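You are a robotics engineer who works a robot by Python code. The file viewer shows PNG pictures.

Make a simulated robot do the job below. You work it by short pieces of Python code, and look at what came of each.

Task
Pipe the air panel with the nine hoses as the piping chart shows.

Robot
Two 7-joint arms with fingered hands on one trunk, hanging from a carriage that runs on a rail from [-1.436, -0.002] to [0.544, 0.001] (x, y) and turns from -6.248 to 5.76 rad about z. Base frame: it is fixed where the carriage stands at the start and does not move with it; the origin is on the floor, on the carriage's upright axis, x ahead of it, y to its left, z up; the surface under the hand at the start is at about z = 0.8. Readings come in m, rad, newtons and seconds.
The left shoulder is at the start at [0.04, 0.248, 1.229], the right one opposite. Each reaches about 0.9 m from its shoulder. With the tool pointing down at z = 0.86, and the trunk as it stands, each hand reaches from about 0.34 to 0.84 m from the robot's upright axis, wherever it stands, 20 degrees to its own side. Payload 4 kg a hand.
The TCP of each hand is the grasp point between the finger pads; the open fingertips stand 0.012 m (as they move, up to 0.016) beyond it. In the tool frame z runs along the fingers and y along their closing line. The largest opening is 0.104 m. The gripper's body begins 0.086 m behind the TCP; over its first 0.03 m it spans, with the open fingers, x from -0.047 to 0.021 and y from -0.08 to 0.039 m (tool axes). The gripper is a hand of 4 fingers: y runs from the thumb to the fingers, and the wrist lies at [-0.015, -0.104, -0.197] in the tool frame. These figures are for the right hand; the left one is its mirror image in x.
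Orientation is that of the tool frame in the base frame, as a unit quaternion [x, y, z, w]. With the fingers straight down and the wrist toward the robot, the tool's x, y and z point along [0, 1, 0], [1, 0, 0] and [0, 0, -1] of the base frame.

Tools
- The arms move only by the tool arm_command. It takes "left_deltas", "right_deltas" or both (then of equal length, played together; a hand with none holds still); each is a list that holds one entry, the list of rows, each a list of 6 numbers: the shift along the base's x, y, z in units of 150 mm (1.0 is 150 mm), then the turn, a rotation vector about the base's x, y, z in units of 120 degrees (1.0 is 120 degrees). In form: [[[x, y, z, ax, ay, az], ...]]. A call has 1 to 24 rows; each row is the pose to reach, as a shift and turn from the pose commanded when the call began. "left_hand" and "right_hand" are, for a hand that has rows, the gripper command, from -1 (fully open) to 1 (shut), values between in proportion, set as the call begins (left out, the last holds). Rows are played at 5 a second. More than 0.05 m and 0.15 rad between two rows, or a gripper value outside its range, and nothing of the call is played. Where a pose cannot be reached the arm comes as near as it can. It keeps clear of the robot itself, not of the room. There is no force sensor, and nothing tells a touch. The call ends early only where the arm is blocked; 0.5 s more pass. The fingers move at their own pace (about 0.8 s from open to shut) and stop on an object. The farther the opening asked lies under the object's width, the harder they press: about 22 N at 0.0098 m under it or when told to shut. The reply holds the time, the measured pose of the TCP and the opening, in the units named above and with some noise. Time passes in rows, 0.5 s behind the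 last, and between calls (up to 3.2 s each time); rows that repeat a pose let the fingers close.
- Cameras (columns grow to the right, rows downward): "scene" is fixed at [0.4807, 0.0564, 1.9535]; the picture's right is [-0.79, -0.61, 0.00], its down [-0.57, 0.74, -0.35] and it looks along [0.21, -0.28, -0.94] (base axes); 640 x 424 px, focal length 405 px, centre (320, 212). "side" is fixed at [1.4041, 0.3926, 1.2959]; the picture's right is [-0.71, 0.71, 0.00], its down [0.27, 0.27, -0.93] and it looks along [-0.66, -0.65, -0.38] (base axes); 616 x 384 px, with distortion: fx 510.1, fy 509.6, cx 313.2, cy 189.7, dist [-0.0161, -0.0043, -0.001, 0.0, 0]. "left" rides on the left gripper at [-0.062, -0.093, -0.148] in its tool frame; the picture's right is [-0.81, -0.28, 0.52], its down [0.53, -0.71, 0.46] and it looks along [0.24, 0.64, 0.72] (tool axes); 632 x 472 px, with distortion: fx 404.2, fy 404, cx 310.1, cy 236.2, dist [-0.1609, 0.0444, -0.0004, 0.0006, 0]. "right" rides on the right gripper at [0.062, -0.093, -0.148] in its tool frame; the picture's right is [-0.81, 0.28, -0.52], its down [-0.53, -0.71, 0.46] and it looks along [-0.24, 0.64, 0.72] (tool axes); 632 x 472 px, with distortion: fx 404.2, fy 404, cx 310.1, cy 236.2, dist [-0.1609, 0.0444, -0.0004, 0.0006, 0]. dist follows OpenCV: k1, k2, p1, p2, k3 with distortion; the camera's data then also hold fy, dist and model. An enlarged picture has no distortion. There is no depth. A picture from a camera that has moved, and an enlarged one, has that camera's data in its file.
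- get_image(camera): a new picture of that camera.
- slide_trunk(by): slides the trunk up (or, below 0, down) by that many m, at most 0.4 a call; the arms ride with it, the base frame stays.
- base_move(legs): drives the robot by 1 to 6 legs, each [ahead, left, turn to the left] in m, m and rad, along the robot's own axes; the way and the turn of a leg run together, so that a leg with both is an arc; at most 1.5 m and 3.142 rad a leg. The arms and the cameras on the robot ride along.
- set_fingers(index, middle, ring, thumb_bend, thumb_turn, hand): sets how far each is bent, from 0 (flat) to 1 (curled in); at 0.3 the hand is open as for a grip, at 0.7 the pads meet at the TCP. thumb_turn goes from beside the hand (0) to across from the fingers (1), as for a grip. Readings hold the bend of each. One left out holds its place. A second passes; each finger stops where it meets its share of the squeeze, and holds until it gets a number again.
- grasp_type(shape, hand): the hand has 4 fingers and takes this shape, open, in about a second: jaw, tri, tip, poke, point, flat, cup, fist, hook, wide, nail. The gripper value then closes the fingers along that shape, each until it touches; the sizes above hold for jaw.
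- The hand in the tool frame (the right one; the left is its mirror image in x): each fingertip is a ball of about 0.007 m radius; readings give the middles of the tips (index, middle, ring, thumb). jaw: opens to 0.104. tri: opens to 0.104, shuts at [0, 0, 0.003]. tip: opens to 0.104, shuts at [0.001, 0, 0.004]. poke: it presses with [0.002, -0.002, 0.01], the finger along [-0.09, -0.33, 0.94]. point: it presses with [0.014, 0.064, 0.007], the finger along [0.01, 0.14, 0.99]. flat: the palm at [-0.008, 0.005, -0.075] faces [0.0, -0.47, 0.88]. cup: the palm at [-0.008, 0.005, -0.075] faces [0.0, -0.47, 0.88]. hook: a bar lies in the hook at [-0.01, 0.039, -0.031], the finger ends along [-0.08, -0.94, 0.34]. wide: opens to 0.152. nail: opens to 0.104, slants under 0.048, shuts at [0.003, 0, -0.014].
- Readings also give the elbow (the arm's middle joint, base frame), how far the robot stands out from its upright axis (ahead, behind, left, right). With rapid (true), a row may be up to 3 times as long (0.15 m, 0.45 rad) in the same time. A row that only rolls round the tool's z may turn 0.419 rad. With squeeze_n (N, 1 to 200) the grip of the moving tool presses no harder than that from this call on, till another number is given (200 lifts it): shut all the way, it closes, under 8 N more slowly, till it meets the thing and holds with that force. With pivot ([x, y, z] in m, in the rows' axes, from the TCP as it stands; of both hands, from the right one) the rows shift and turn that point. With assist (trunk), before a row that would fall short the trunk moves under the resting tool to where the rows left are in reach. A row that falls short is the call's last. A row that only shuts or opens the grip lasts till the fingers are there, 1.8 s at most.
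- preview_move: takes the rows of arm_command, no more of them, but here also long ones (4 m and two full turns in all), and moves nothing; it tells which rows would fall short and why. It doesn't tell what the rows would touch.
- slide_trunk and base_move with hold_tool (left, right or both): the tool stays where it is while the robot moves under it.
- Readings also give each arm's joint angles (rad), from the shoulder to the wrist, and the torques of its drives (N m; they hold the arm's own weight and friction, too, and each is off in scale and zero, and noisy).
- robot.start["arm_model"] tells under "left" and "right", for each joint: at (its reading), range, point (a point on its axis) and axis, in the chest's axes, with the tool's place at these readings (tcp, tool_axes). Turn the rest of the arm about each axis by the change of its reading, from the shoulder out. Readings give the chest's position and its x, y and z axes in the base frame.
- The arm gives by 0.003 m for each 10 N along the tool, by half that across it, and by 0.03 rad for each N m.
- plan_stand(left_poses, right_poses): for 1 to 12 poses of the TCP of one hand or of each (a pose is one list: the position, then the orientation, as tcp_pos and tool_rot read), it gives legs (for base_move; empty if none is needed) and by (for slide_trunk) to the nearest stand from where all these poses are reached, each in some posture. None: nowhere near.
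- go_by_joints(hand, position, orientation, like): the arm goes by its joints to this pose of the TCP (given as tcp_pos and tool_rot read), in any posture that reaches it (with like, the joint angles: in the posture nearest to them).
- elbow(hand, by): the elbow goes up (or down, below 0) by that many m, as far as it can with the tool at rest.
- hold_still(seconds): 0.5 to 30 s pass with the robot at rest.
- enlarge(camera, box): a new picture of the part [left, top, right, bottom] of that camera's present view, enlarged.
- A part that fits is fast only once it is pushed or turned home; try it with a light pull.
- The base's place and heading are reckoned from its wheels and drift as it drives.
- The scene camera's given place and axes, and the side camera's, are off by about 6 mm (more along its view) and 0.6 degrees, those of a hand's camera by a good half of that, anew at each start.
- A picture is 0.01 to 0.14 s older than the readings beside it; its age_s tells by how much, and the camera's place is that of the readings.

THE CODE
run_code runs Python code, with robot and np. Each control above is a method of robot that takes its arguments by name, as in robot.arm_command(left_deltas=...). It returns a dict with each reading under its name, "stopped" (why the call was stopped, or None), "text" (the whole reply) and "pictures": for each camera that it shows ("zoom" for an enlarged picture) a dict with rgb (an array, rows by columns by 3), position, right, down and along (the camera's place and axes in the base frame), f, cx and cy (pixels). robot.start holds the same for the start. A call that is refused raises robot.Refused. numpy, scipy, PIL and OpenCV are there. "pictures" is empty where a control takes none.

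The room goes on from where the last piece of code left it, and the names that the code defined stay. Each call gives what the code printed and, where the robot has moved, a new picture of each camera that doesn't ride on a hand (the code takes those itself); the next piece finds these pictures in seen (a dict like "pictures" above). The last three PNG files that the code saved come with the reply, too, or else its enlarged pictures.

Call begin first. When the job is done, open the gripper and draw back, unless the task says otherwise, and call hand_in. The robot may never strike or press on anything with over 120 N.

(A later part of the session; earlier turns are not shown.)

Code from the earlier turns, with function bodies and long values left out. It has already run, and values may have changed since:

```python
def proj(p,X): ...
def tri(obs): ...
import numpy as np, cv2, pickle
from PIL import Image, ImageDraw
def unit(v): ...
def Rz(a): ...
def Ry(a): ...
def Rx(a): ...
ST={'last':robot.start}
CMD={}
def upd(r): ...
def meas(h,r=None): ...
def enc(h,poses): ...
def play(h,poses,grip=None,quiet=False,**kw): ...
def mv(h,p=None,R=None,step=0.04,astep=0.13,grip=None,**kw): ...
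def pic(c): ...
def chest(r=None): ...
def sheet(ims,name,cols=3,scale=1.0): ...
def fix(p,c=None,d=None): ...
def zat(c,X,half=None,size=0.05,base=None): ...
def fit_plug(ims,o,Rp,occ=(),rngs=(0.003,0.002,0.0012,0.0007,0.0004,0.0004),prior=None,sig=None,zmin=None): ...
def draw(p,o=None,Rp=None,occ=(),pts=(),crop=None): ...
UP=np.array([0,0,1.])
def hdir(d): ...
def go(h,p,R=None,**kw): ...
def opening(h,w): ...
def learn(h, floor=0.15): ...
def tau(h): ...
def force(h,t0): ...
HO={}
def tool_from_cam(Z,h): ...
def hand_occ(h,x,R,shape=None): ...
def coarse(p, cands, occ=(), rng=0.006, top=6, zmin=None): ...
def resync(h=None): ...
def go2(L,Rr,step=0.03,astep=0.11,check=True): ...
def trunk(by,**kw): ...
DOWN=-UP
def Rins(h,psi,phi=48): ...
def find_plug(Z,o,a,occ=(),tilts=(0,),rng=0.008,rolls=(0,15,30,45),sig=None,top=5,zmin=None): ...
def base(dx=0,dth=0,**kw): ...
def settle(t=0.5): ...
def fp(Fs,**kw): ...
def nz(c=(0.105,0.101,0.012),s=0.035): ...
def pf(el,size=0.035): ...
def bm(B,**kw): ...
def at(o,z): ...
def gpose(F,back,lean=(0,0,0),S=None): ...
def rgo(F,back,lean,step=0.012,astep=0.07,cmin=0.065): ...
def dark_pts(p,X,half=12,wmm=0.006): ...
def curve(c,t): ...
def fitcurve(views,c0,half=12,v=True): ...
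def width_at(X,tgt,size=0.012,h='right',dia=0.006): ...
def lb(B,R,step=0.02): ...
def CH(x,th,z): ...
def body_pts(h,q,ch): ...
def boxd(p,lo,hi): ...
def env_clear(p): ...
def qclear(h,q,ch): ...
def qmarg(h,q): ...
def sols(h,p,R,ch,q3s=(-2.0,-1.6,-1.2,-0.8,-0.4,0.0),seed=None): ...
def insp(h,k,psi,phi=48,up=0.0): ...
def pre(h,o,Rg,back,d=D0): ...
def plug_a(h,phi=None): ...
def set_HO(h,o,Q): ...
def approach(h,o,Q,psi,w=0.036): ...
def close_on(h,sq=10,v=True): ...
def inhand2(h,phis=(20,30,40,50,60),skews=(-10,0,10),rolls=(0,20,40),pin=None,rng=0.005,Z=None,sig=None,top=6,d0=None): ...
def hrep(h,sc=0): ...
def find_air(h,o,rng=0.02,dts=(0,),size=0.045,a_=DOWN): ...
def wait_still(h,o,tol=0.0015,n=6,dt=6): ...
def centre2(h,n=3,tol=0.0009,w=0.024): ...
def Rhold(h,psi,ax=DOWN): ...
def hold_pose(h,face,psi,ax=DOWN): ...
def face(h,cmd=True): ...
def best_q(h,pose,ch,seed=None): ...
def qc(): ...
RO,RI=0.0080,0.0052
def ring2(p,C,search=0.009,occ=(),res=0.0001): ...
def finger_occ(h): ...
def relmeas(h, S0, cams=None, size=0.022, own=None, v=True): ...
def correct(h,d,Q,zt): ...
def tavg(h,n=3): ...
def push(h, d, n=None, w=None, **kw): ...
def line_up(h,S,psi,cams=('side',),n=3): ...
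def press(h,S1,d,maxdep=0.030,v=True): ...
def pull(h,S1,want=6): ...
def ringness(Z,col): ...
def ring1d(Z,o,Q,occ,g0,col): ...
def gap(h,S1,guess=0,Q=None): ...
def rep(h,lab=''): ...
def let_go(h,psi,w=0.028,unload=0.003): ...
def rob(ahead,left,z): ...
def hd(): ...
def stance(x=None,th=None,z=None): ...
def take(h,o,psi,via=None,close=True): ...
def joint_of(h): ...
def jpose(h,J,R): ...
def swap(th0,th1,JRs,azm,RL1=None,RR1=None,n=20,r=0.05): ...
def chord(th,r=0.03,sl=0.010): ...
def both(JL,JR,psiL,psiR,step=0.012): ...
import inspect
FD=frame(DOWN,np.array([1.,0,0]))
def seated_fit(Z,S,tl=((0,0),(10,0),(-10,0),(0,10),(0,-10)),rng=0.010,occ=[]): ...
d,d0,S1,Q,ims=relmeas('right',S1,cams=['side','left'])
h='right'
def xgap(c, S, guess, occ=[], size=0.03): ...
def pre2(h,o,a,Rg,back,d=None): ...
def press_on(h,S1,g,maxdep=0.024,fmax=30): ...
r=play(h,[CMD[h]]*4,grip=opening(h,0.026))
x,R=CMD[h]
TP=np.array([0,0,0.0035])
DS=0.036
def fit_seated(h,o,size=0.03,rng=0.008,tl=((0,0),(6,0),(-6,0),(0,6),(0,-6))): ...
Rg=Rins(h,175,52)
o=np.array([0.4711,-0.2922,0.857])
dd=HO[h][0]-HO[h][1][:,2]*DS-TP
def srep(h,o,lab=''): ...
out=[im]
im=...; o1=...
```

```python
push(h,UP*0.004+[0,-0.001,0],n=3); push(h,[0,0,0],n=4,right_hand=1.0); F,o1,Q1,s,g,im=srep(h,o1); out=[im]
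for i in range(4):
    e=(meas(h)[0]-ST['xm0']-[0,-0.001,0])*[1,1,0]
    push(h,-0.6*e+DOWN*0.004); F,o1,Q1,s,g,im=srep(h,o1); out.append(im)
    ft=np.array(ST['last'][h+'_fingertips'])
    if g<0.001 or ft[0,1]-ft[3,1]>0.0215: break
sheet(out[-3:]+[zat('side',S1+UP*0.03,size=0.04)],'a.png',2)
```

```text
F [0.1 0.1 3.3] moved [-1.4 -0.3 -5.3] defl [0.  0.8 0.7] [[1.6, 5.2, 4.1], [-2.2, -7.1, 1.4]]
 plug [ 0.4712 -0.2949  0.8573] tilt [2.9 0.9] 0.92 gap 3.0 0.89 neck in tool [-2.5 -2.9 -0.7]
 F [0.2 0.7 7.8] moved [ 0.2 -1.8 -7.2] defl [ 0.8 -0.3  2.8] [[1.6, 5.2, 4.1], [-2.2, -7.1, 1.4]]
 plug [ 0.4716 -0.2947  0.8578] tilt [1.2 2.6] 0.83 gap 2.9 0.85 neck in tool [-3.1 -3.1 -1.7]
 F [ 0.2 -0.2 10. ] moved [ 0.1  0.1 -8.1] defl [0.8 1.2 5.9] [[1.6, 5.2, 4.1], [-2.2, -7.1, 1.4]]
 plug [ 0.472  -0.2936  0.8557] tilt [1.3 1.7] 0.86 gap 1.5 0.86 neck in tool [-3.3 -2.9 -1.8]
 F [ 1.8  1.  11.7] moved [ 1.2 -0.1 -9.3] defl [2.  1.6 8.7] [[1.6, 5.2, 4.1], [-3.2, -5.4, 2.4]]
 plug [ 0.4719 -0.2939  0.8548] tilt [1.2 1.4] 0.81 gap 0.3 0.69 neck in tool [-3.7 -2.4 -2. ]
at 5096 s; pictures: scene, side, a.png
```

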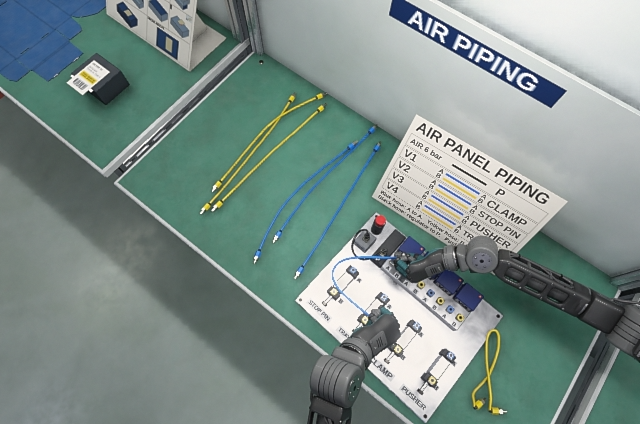

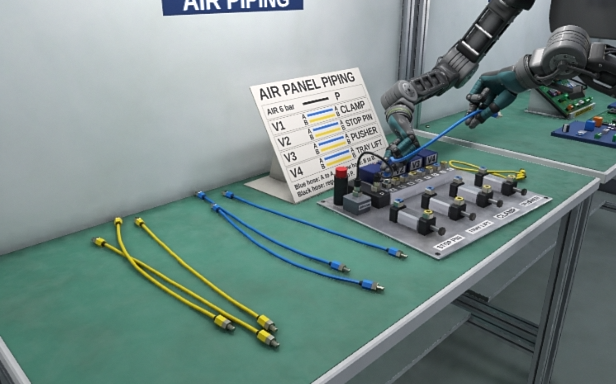

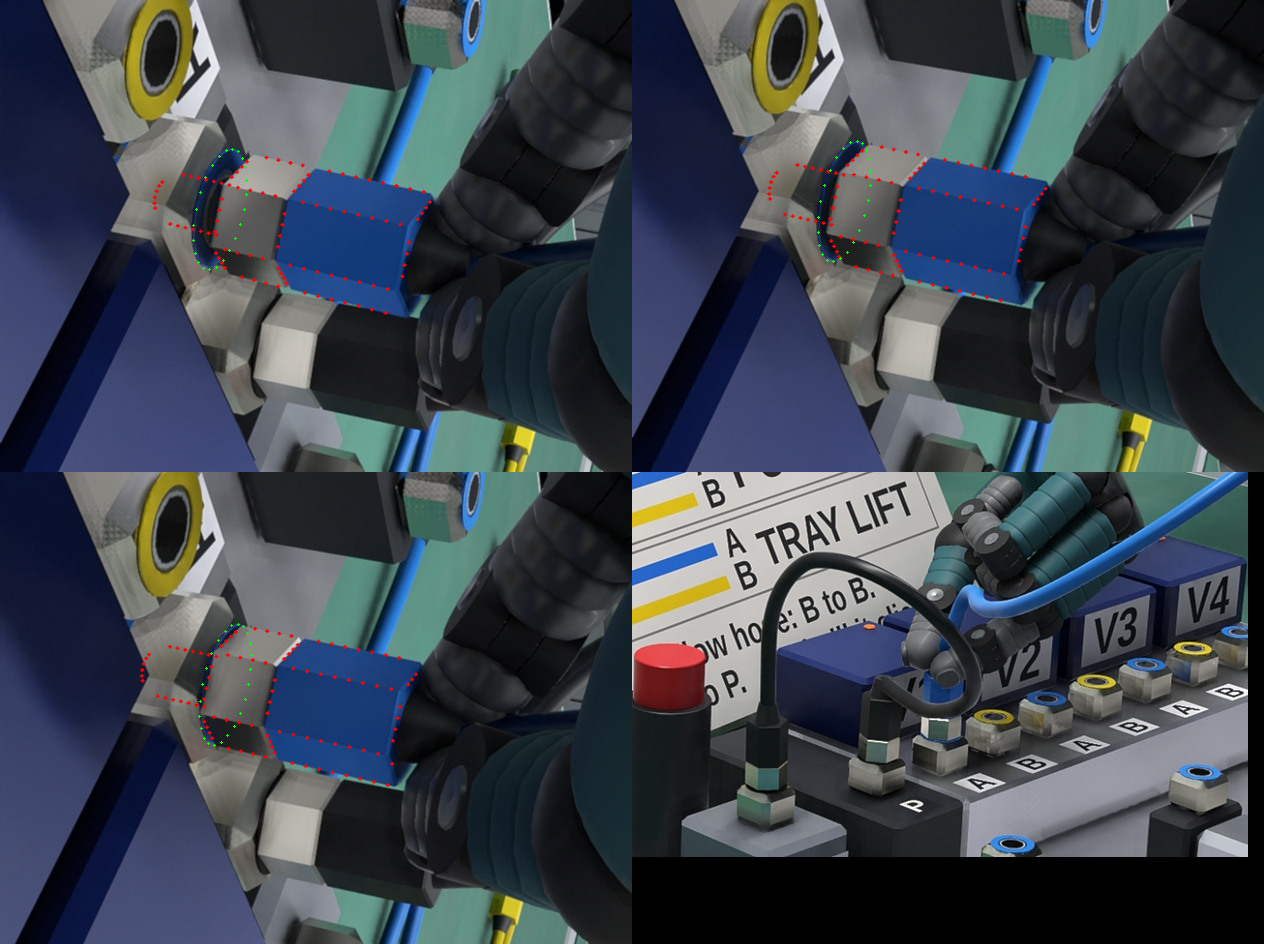

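```python
e=(meas(h)[0]-ST['xm0']-[0,-0.001,0])*[1,1,0]
push(h,-0.6*e+DOWN*0.004); F,o1,Q1,s,g,im=srep(h,o1); out=[im]
if F[2]<16:
    e=(meas(h)[0]-ST['xm0']-[0,-0.001,0])*[1,1,0]
    push(h,-0.6*e+DOWN*0.003); F,o1,Q1,s,g,im=srep(h,o1); out=[im]
xm=meas(h)[0]; push(h,xm+ST['xc0']-ST['xm0']-CMD[h][0]+UP*0.001,n=6)
r=upd(robot.arm_command(right_deltas=[enc(h,[CMD[h]]*4)],right_hand=opening(h,0.028))); settle(0.5); resync(h)
x,R=CMD[h]; mv(h,x+hdir(175)*0.015+UP*0.012,step=0.005); settle(0.5)
o1,Q1,s,g,im=fit_seated(h,o1); out+=[im,zat('side',S1+UP*0.03,size=0.04),zat('left',S1+UP*0.02,size=0.04)]
sheet(out,'a.png',2)
```

```text
F [ 1.6  1.2 17.4] moved [  1.2  -1.  -12.2] defl [2.7 1.3 9.8] [[1.6, 5.2, 4.1], [-4.1, -4.9, 1.5]]
 plug [ 0.472  -0.2937  0.8541] tilt [0.6 0.3] 0.8 gap 0.2 0.75 neck in tool [-4.4 -1.7 -3.6]
 plug [ 0.4729 -0.2936  0.8541] tilt [3.4 0.8] 0.86 gap 0.5 0.8 neck in tool [-3.  -0.8 16.1]
at 5103 s; pictures: scene, side, a.png
```

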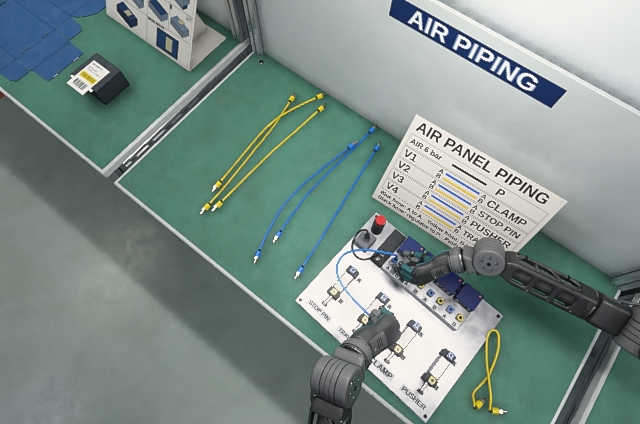

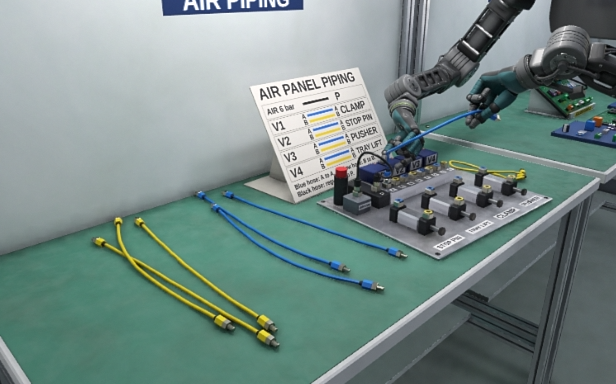

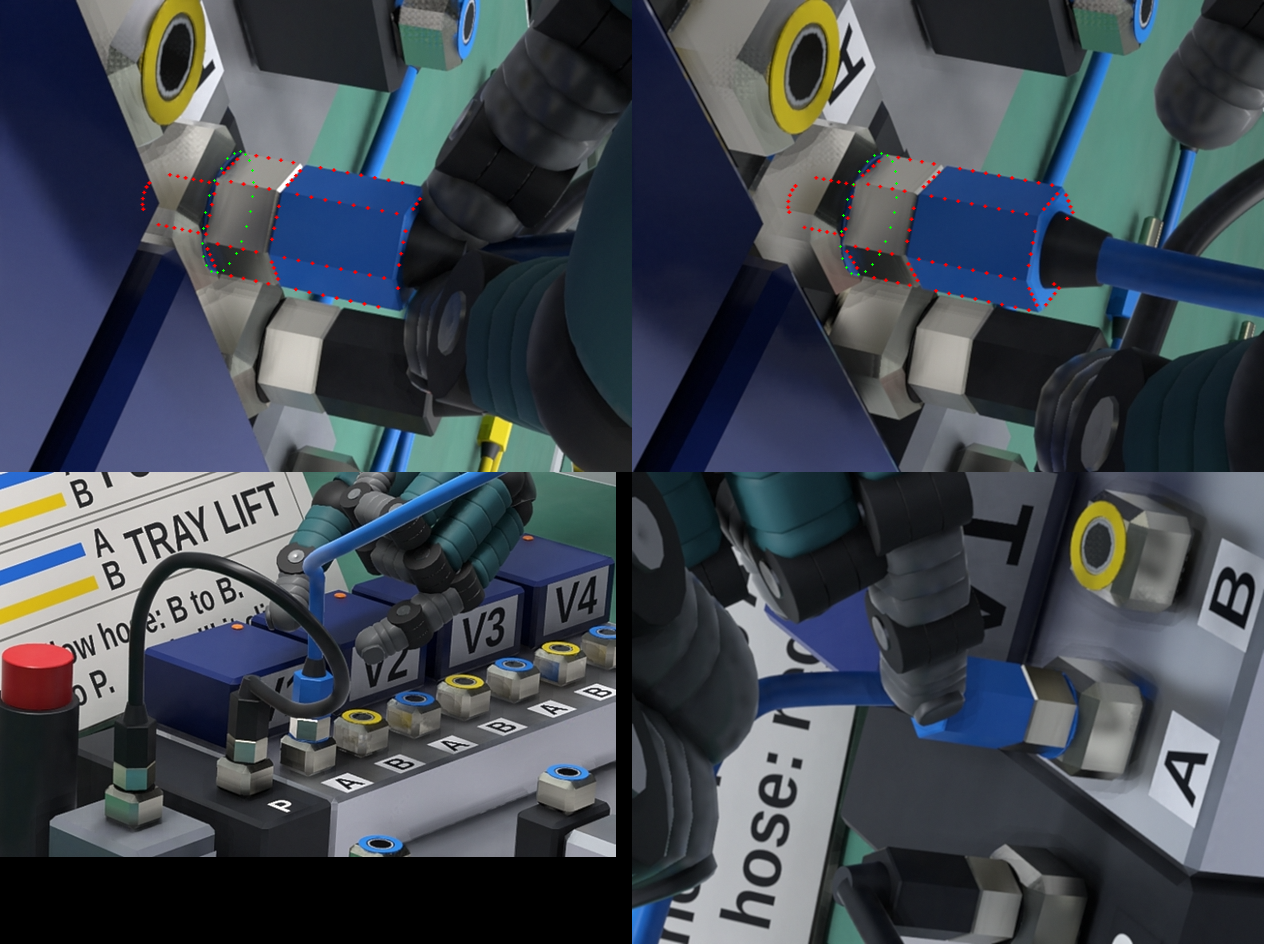

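```python
x,R=CMD[h]; mv(h,x+hdir(175)*0.03+UP*0.03,step=0.01); mv(h,x+hdir(180)*0.12+UP*0.09,step=0.02); settle(0.5)
xl,Rl=CMD['left']; print(xl,CMD[h][0],qc(),ST['last']['left_fingertips'])
ims=[zat('side',xl,size=0.08),zat('right',xl,size=0.09),zat('left',xl+[-0.04,0,0],size=0.09),zat('scene',xl,size=0.15)]
sheet(ims,'a.png',2)
```

```text
[ 0.4352 -0.11    1.0296] [ 0.3358 -0.2953  0.9888] [0.249, 0.028] [[-0.0093, 0.003, 0.0044], [0.0069, -0.0004, 0.0037], [0.0244, -0.0036, -0.0653], [-0.001, -0.0043, 0.0024]]
at 5106 s; pictures: scene, side, a.png
```

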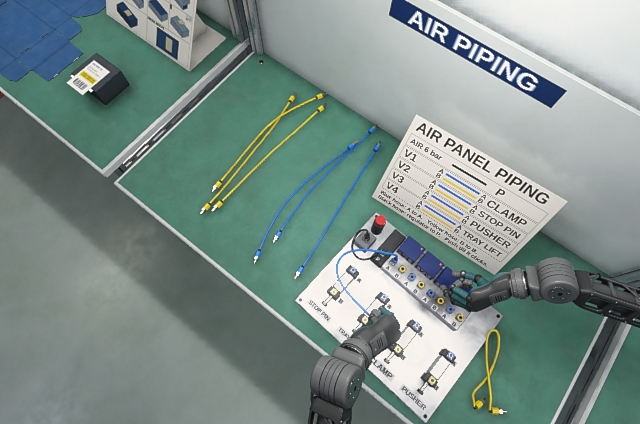

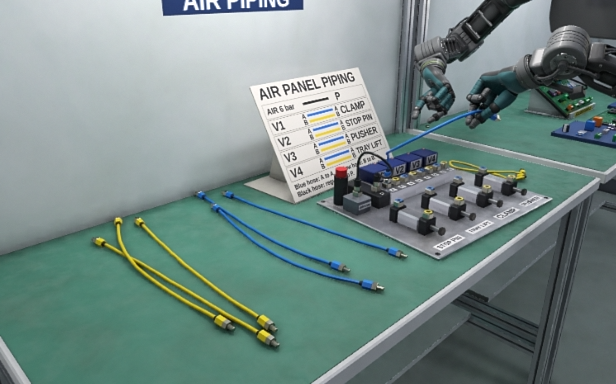

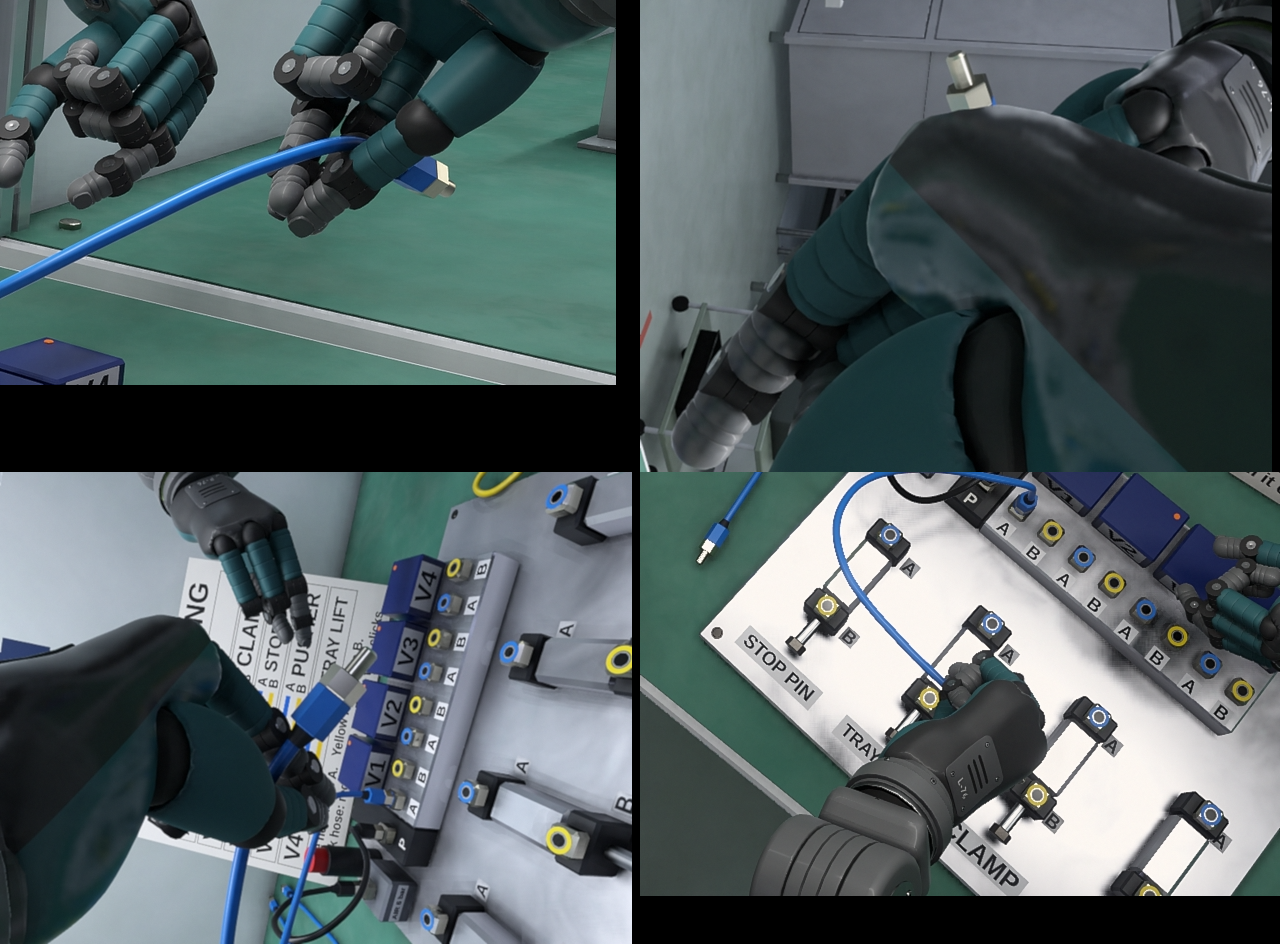

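```python
for bx,th,z in ((-0.04,-16,1.33),(-0.12,-10,1.36),(-0.17,-8,1.36),(-0.17,-15,1.36),(-0.17,0,1.36),(-0.2,-5,1.38)):
    ch=CH(bx,th,z); print(bx,th,z)
    for ps,ph in ((165,12),(150,15)):
        print('  L',ps,best_q('left',(np.array([0.50,-0.11,1.10]),Rins('left',ps,ph)),ch,ST['last']['left_joint angles']))
    for ps in (170,200,230):
        R=Rins('right',ps,48); print('  R take',ps,best_q('right',(np.array([0.41,-0.12,0.99]),R),ch),' CA',best_q('right',insp('right','CA',ps),ch))
```

```text
-0.04 -16 1.33
  L 165 ([0.83, 0.4, -0.68, 1.7, 1.17, -1.47, -0.76], np.float64(0.0002), 0.53, 0.343)
  L 150 ([0.87, 0.4, -0.69, 1.63, 1.31, -1.5, -1.05], np.float64(0.0001), 0.5, 0.342)
  R take 170 ([0.15, 0.39, -0.69, 2.12, 0.48, -0.94, -1.13], np.float64(0.0), 0.4, 0.139)  CA ([-0.22, 0.61, -0.56, 2.08, 0.65, -0.55, -1.41], np.float64(0.0), 0.43, 0.051)
  R take 200 ([0.38, 0.55, -0.73, 1.93, 1.28, -0.98, -1.78], np.float64(0.0), 0.58, 0.104)  CA ([0.05, 0.76, -0.66, 1.9, 1.5, -0.8, -2.21], np.float64(0.0001), 0.61, 0.029)
  R take 230 ([0.62, 0.48, -0.81, 1.61, 1.7, -1.36, -2.31], np.float64(0.0), 0.65, 0.133)  CA ([0.34, 0.67, -0.77, 1.62, 1.74, -1.29, -2.63], np.float64(0.0), 0.38, 0.029)
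-0.12 -10 1.36
  L 165 ([1.0, 0.18, -0.74, 1.2, 1.2, -1.39, -1.07], np.float64(0.0), 0.59, 0.343)
  L 150 ([1.05, 0.17, -0.77, 1.09, 1.34, -1.45, -1.38], np.float64(0.0), 0.55, 0.342)
  R take 170 ([0.24, 0.38, -0.64, 1.89, 0.54, -0.83, -1.16], np.float64(0.0001), 0.62, 0.138)  CA ([-0.09, 0.55, -0.55, 1.86, 0.72, -0.51, -1.44], np.float64(0.0001), 0.65, 0.051)
  R take 200 ([0.45, 0.51, -0.7, 1.69, 1.36, -0.94, -1.9], np.float64(0.0001), 0.83, 0.111)  CA ([0.16, 0.67, -0.65, 1.67, 1.58, -0.79, -2.3], np.float64(0.0), 0.7, 0.029)
  R take 230 ([0.7, 0.43, -0.8, 1.31, 1.73, -1.36, -2.46], np.float64(0.0), 0.54, 0.146)  CA ([0.44, 0.59, -0.76, 1.34, 1.78, -1.3, -2.73], np.float64(0.0), 0.27, 0.029)
-0.17 -8 1.36
  L 165 ([1.16, 0.03, -0.75, 0.79, 1.24, -1.36, -1.28], np.float64(0.0), 0.43, 0.343)
  L 150 ([1.25, -0.02, -0.78, 0.58, 1.37, -1.43, -1.63], np.float64(0.0), 0.38, 0.342)
  R take 170 ([0.35, 0.35, -0.63, 1.74, 0.6, -0.8, -1.19], np.float64(0.0), 0.76, 0.142)  CA ([0.02, 0.51, -0.55, 1.75, 0.77, -0.52, -1.46], np.float64(0.0), 0.76, 0.051)
  R take 200 ([0.55, 0.46, -0.7, 1.52, 1.41, -0.95, -1.97], np.float64(0.0001), 0.86, 0.121)  CA ([0.26, 0.62, -0.66, 1.53, 1.61, -0.82, -2.33], np.float64(0.0), 0.67, 0.029)
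  R take 230 ([0.81, 0.35, -0.8, 1.08, 1.76, -1.39, -2.55], np.float64(0.0), 0.46, 0.146)  CA ([0.54, 0.52, -0.77, 1.15, 1.8, -1.33, -2.78], np.float64(0.0), 0.22, 0.029)
-0.17 -15 1.36
  L 165 ([1.06, 0.23, -0.7, 1.04, 1.23, -1.38, -1.17], np.float64(0.0), 0.62, 0.343)
  L 150 ([1.12, 0.21, -0.73, 0.91, 1.36, -1.45, -1.48], np.float64(0.0), 0.55, 0.342)
  R take 170 ([0.43, 0.23, -0.71, 1.63, 0.64, -0.81, -1.28], np.float64(0.0), 0.63, 0.161)  CA ([0.15, 0.43, -0.66, 1.66, 0.83, -0.56, -1.56], np.float64(0.0001), 0.83, 0.051)
  R take 200 ([0.64, 0.3, -0.77, 1.38, 1.4, -0.99, -2.04], np.float64(0.0), 0.71, 0.139)  CA ([0.38, 0.49, -0.74, 1.41, 1.58, -0.89, -2.36], np.float64(0.0), 0.64, 0.029)
  R take 230 ([0.91, 0.16, -0.85, 0.85, 1.73, -1.44, -2.63], np.float64(0.0), 0.37, 0.146)  CA ([0.66, 0.35, -0.85, 0.97, 1.75, -1.39, -2.83], np.float64(0.0002), 0.17, 0.029)
-0.17 0 1.36
  L 165 ([1.39, -0.31, -0.74, 0.18, 1.31, -1.27, -1.58], np.float64(0.0028), 0.09, 0.343)
  L 150 ([1.43, -0.34, -0.81, 0.07, 1.44, -1.38, -1.88], np.float64(0.0231), 0.04, 0.337)
  R take 170 ([0.24, 0.5, -0.54, 1.87, 0.55, -0.78, -1.06], np.float64(0.0), 0.64, 0.12)  CA ([-0.14, 0.59, -0.42, 1.85, 0.7, -0.46, -1.34], np.float64(0.0001), 0.67, 0.051)
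  R take 200 ([0.43, 0.64, -0.62, 1.66, 1.44, -0.86, -1.9], np.float64(0.0), 0.85, 0.102)  CA ([0.09, 0.76, -0.54, 1.64, 1.67, -0.72, -2.32], np.float64(0.0), 0.68, 0.029)
  R take 230 ([0.69, 0.56, -0.73, 1.27, 1.81, -1.32, -2.48], np.float64(0.0), 0.52, 0.146)  CA ([0.38, 0.69, -0.66, 1.31, 1.86, -1.26, -2.76], np.float64(0.0), 0.24, 0.029)
-0.2 -5 1.38
  L 165 ([1.31, -0.16, -0.76, 0.34, 1.29, -1.27, -1.53], np.float64(0.0127), 0.24, 0.341)
  L 150 ([1.55, -0.37, -0.81, 0.06, 1.53, -1.32, -2.11], np.float64(0.1703), 0.03, 0.42)
  R take 170 ([0.38, 0.37, -0.62, 1.64, 0.63, -0.74, -1.21], np.float64(0.0), 0.77, 0.143)  CA ([0.06, 0.5, -0.54, 1.64, 0.83, -0.47, -1.52], np.float64(0.0), 0.87, 0.051)
  R take 200 ([0.57, 0.46, -0.69, 1.4, 1.46, -0.91, -2.05], np.float64(0.0), 0.86, 0.127)  CA ([0.29, 0.6, -0.65, 1.4, 1.67, -0.81, -2.41], np.float64(0.0), 0.59, 0.029)
  R take 230 ([0.85, 0.33, -0.8, 0.9, 1.78, -1.39, -2.64], np.float64(0.0), 0.36, 0.146)  CA ([0.59, 0.48, -0.77, 0.97, 1.81, -1.34, -2.87], np.float64(0.0), 0.13, 0.029)
at 5106 s; pictures: none, as the robot has not moved
```

```python
x,R=CMD['right']; go('right',[0.30,-0.24,1.04],Rins('right',180,48),step=0.02)
base(dx=-0.08,hold_tool='both'); trunk(0.03,hold_tool='both'); print(ST['last']['robot x, y, heading'],qc(),CMD['left'][0],CMD['right'][0])
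r=go('left',[0.455,-0.115,1.05],Rins('left',160,14),step=0.008,astep=0.06); settle(1)
ims=[zat('side',CMD['left'][0],size=0.13)]
r=go('left',[0.52,-0.115,1.08],step=0.006); settle(2)
xl=CMD['left'][0]
ims+=[zat('side',xl,size=0.13),pic('left'),zat('scene',xl,size=0.2)]
sheet(ims,'a.png',2)
```

```text
[-0.1139, 0.0005, -0.289] [0.249, 0.043] [ 0.4377 -0.1099  1.0282] [ 0.3028 -0.2402  1.0399]
at 5120 s; pictures: scene, side, a.png
```

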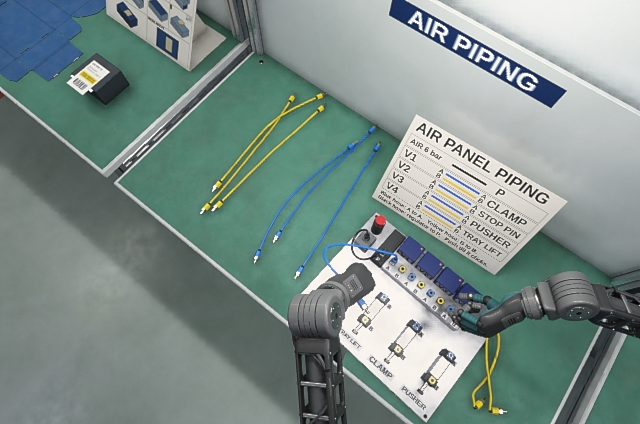

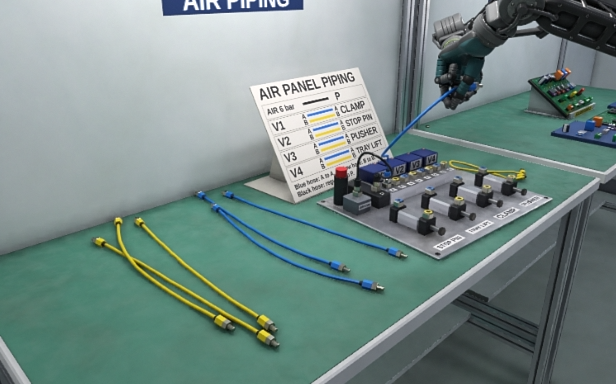

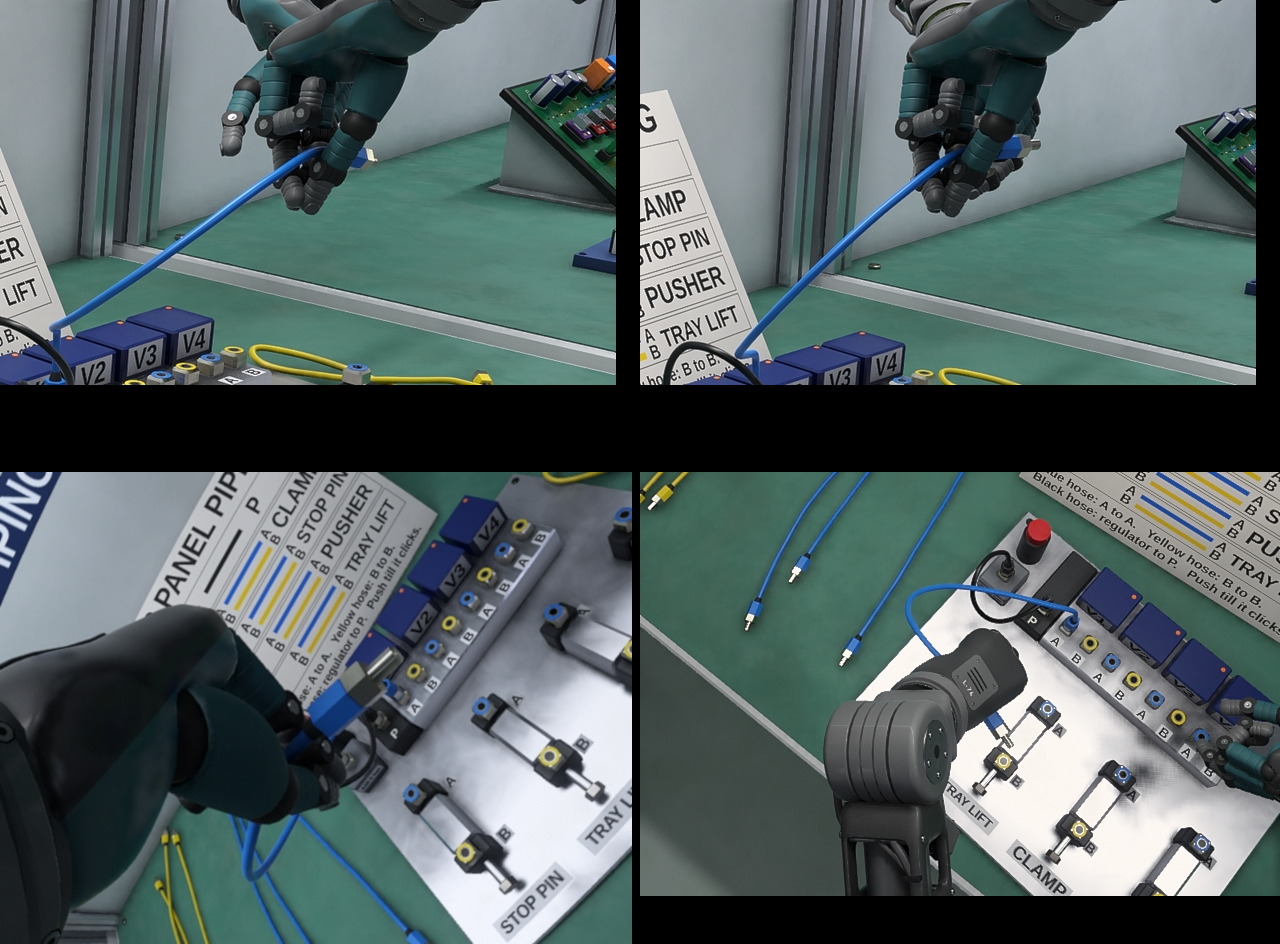

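```python
ps=[ims[1],fix(ims[2],'left'),ims[3]]
o=tri(ps,[(387,146),(373,198),(363,266)]) if 'zip' in inspect.getsource(tri) else None
print(o)
```

```text
None
at 5120 s; pictures: none, as the robot has not moved
```

```python
o,e=tri(list(zip(ps,(387,373,363),(146,198,266)))); j,e2=tri(list(zip(ps,(357,308,352),(149,255,245)))); print(o,e,j,e2)
a=unit(o-j); Z=zat('left',o-a*0.01,size=0.04); x,R=tool_from_cam(Z,'left'); occ=hand_occ('left',x,R)
o,Q,s=find_plug(Z,o,a,occ,tilts=(0,-12,12),rng=0.01,top=4)[:3]; print(o,Q[:,2],s,'corner',Q[:,0])
Image.fromarray(draw(Z,o,Q,occ)).save('a.png')
for ps_,ph in ((200,80),(215,75),(230,75)):
    print(ps_,best_q('right',(o,Rins('right',ps_,ph)),chest(),ST['last']['right_joint angles']))
```

```text
[ 0.4601 -0.0943  1.1058] [0.0003, 0.0005, 0.0003] [ 0.4846 -0.1026  1.1078] [0.0017, 0.0057, 0.0058]
[ 0.4613 -0.0925  1.1061] [-0.9519  0.3045 -0.035 ] 0.7889076434224493 corner [ 0.1803  0.4638 -0.8674]
200 ([0.48, 0.31, -0.67, 1.65, 1.56, -0.72, -2.45], np.float64(0.0), 0.55, 0.144)
215 ([0.62, 0.27, -0.65, 1.45, 1.75, -1.06, -2.57], np.float64(0.0), 0.43, 0.163)
230 ([0.77, 0.2, -0.67, 1.17, 1.9, -1.36, -2.78], np.float64(0.0001), 0.22, 0.19)
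at 5123 s; pictures: a.png
```

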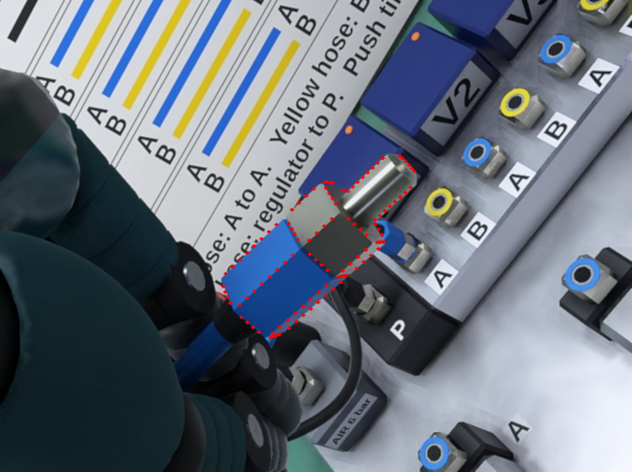

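```python
h='right'; a=Q[:,2]; Rg=Rins(h,168,68); c=o-a*0.011
r=go(h,c-Rg@TP-Rg[:,2]*0.045,Rg,step=0.02,grip=opening(h,0.04)); settle(0.6); learn(h); print(r['right_joint angles'],qc())
Z=zat(h,c,size=0.04); x,R=tool_from_cam(Z,h); occ=hand_occ(h,x,R)
o2,Q2,s=find_plug(Z,o,a,occ,tilts=(0,),rng=0.015,top=4)[:3]; print(o2,Q2[:,2],s)
sheet([draw(Z,o2,Q2,occ),zat('side',c,size=0.1),zat('left',c,size=0.08)],'a.png',2)
```

```text
[0.33, 0.192, -0.74, 2.005, 0.243, -0.838, -1.175] [0.322, 0.183]
[ 0.4667 -0.0934  1.108 ] [-0.937   0.3474 -0.0366] 0.7567643563529899
at 5129 s; pictures: scene, side, a.png
```

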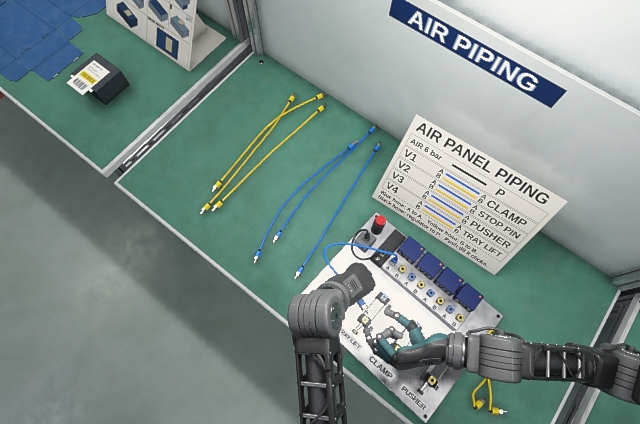

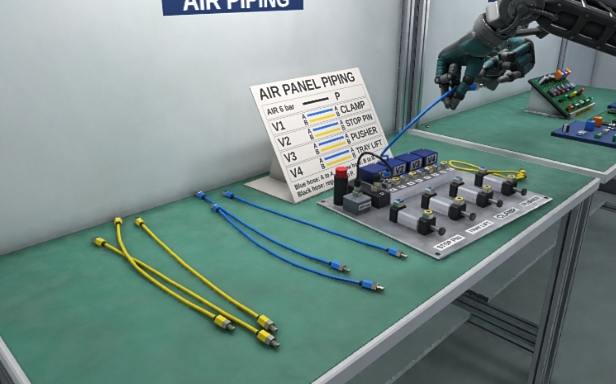

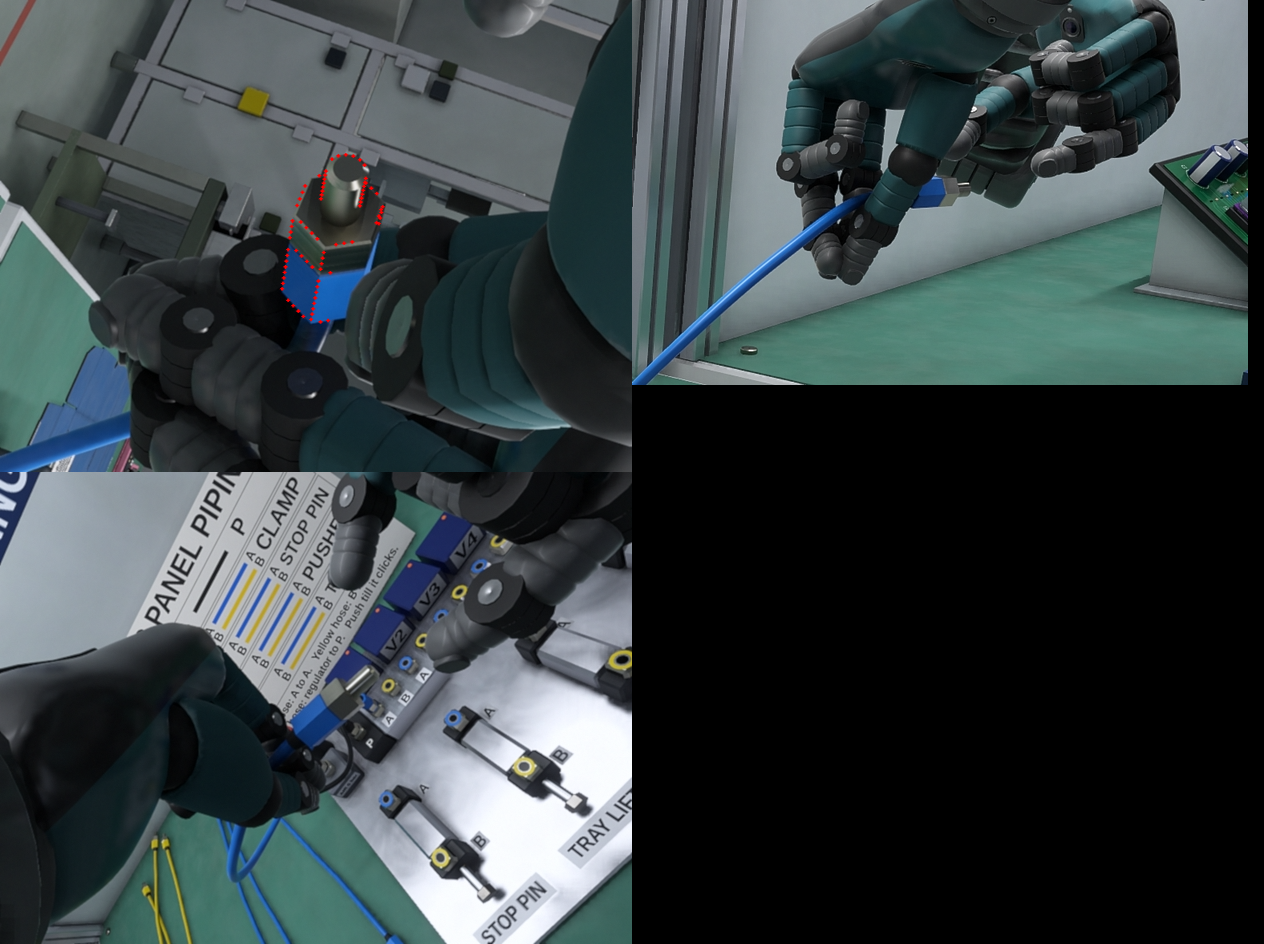

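```python
a=unit(Q[:,2]+Q2[:,2]); flats=[Q@hdir(30+60*k) for k in range(6)]
cand=sorted(flats,key=lambda v:-v@Rg[:,1])[:2]; opts=[]
for f_ in cand:
    z_=unit(Rg[:,2]-f_*(f_@Rg[:,2])); R_=np.c_[np.cross(f_,z_),f_,z_]; b_=best_q(h,(o2,R_),chest(),ST['last']['right_joint angles']); print(np.round(f_,2),b_); opts.append((b_[2],R_))
Rg2=max(opts,key=lambda t:t[0])[1]; c=(o2*0.7+o*0.3)-a*0.010
go(h,c-Rg2@TP-Rg2[:,2]*0.025,Rg2,step=0.01,astep=0.08); settle(0.5)
Z=zat(h,c,size=0.04); x,R=tool_from_cam(Z,h); occ=hand_occ(h,x,R)
o3,Q3,s=find_plug(Z,o2,a,occ,tilts=(0,),rng=0.012,top=4)[:3]; print(o3,Q3[:,2],s); out=[draw(Z,o3,Q3,occ)]
if s>0.55 and np.linalg.norm(o3-o2)<0.008:
    c=o3-a*0.010; mv(h,CMD[h][0]+(c-(x+R@TP)),step=0.005,grip=opening(h,0.03)); settle(0.5)
    out.append(zat('left',c,size=0.05))
    play(h,[CMD[h]]*3,grip=opening(h,0.018)); r=play(h,[CMD[h]]*5,grip=1.0,squeeze_n=8); print(r['right_opening'],r['right_fingertips'])
    out.append(zat('left',c,size=0.05)); out.append(zat('right',c,size=0.04))
sheet(out,'a.png',2)
```

```text
[0.25 0.83 0.5 ] ([0.22, 0.13, -0.64, 1.8, 0.38, -0.28, -1.07], np.float64(0.0001), 0.53, 0.173)
[ 0.28  0.82 -0.5 ] ([0.52, 0.07, -0.89, 1.79, -0.07, -1.14, -1.28], np.float64(0.0), 0.47, 0.222)
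[ 0.4614 -0.0949  1.1077] [-0.948   0.3148 -0.0457] 0.8019873444366495
0.0083 [[0.0007, 0.0116, 0.0043], [-0.008, -0.0027, -0.0585], [-0.0245, -0.0047, -0.0652], [0.0001, -0.0128, 0.0025]]
at 5140 s; pictures: scene, side, a.png
```

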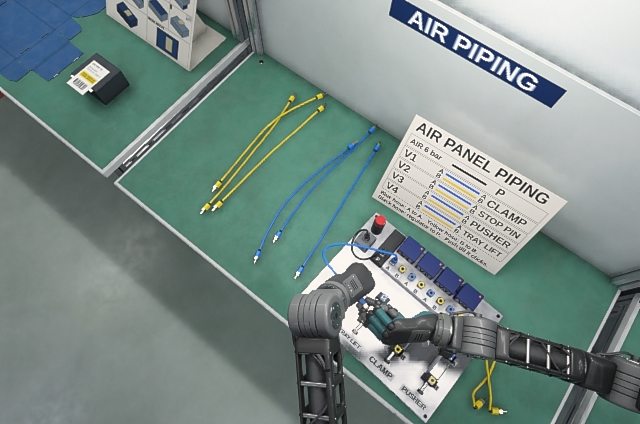

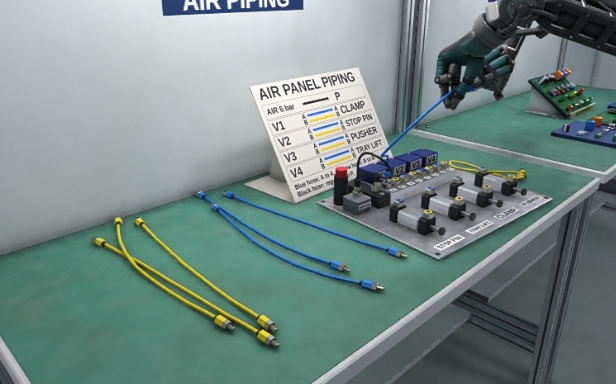

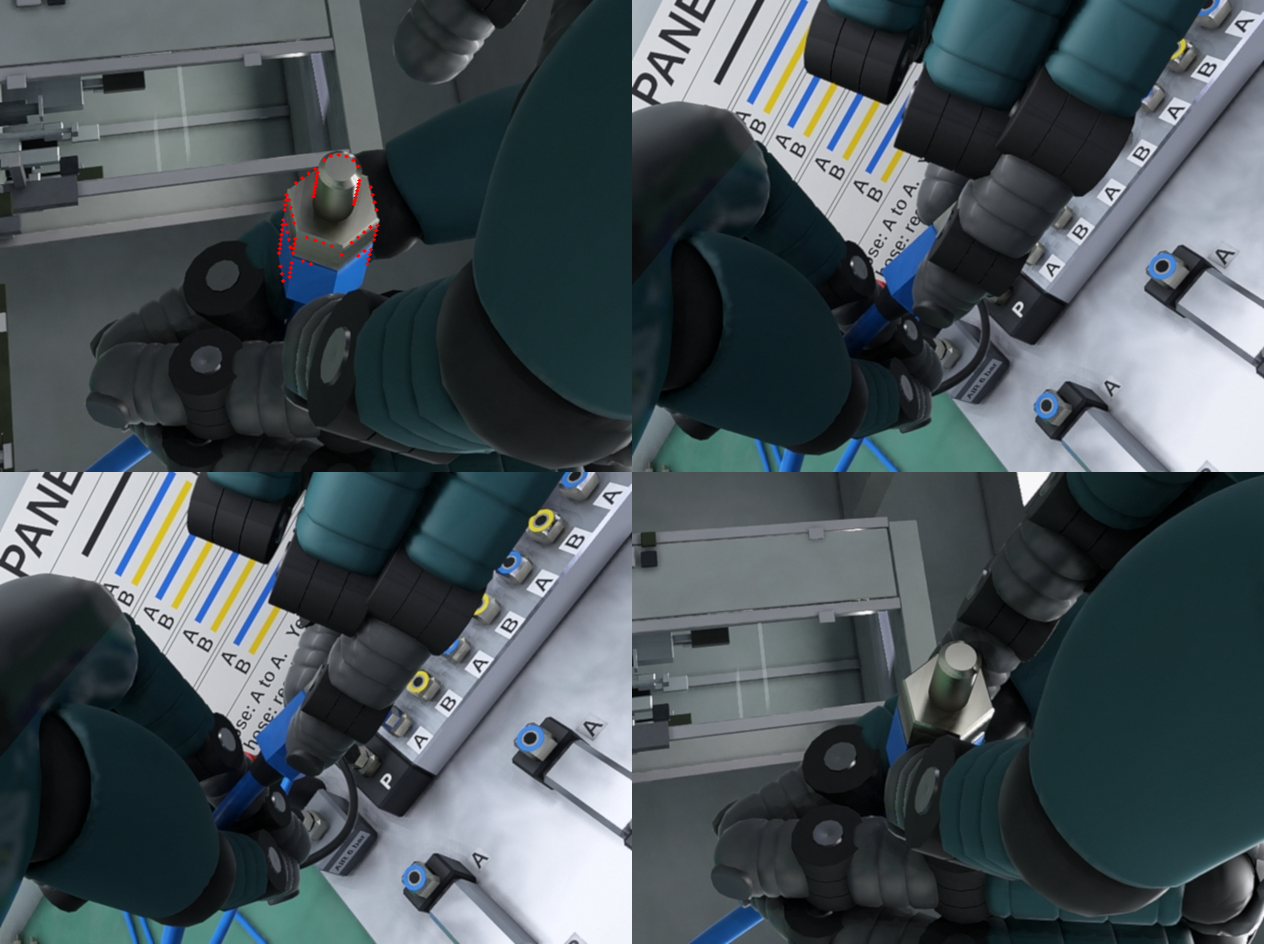

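```python
xl,Rl=CMD['left']; xr,Rr_=CMD['right']
r=go2((xl+[0.0,-0.035,-0.01],Rl),(xr+[-0.085,-0.025,-0.065],Rr_),step=0.006); settle(0.5)
print(r['right_opening'],r['left_fingertips'])
xl=CMD['left'][0]
sheet([zat('side',xl+[-0.04,0,-0.03],size=0.13),pic('left'),zat('scene',xl,size=0.2),pic('right')],'a.png',2)
```

```text
0.0069 [[-0.0084, 0.0027, 0.0038], [0.007, -0.0007, 0.0027], [0.0244, -0.0036, -0.0653], [-0.0016, -0.0043, 0.0022]]
at 5147 s; pictures: scene, side, a.png
```

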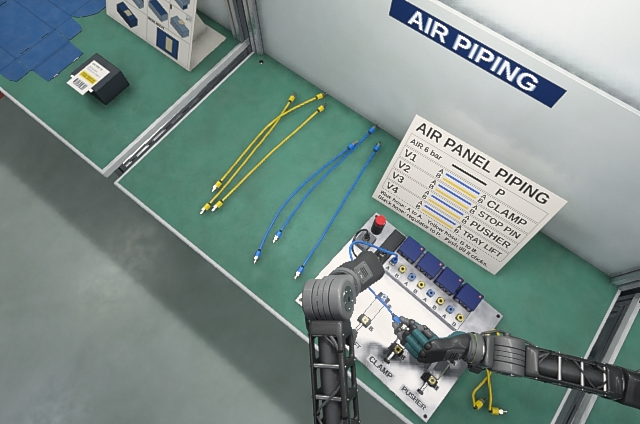

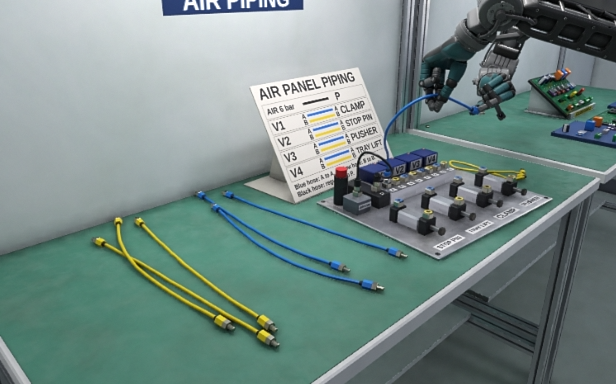

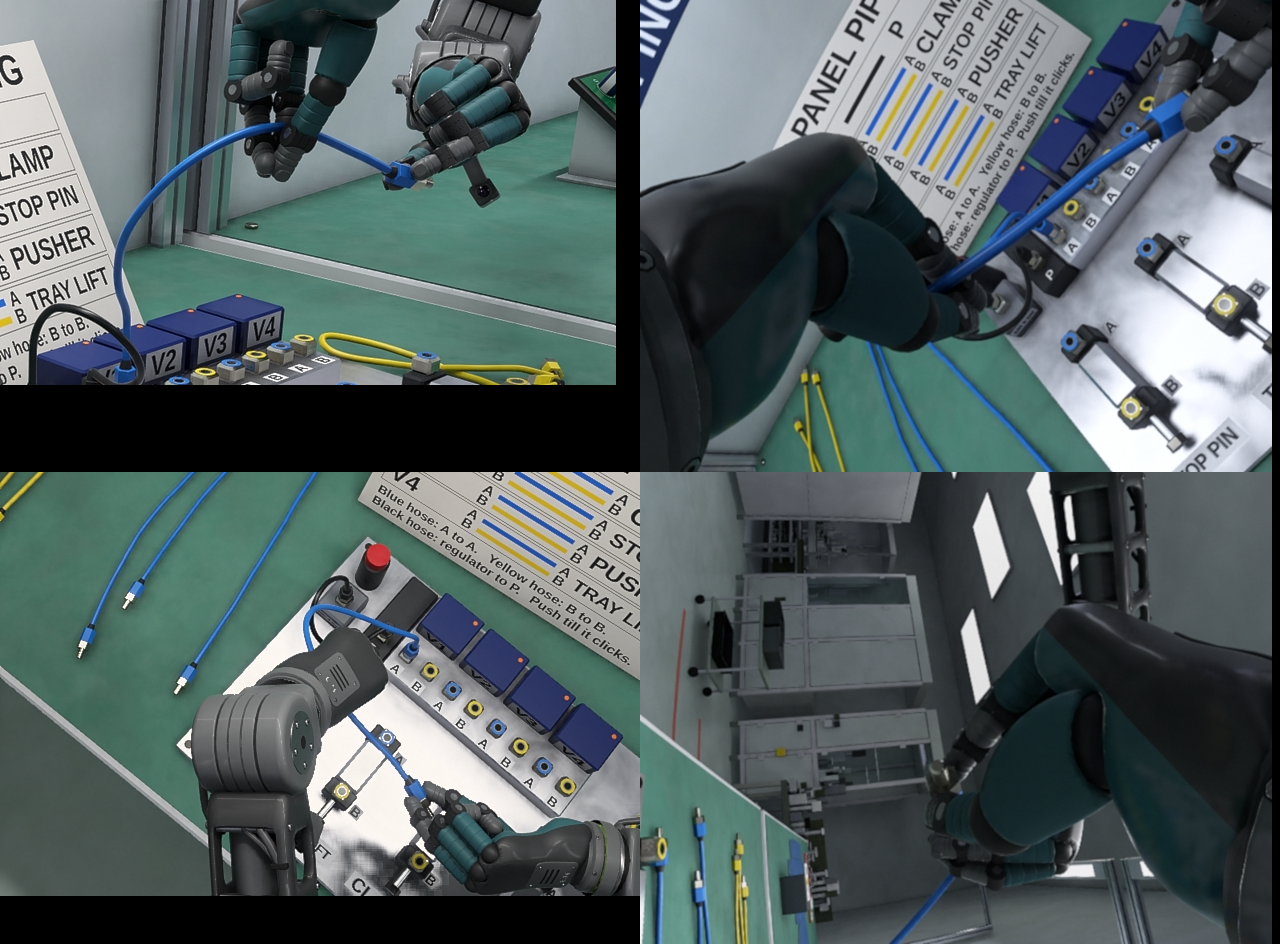

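```python
play(h,[CMD[h]]*4,grip=opening(h,0.04)); x,R=CMD[h]; mv(h,x-R[:,2]*0.05+[0,0,0.01],step=0.012)
go(h,[0.27,-0.22,1.07],Rins(h,190,50),step=0.02); r=upd(robot.grasp_type(shape='tri',hand='right')); settle(1)
g_=np.array([0.40,-0.12,1.02])
ims=[zat('side',g_,size=0.12),fix(pic('left'),'left'),zat('scene',g_,size=0.15),fix(pic('right'),'right')]
sheet(ims,'a.png',2)
```

```text
at 5155 s; pictures: scene, side, a.png
```

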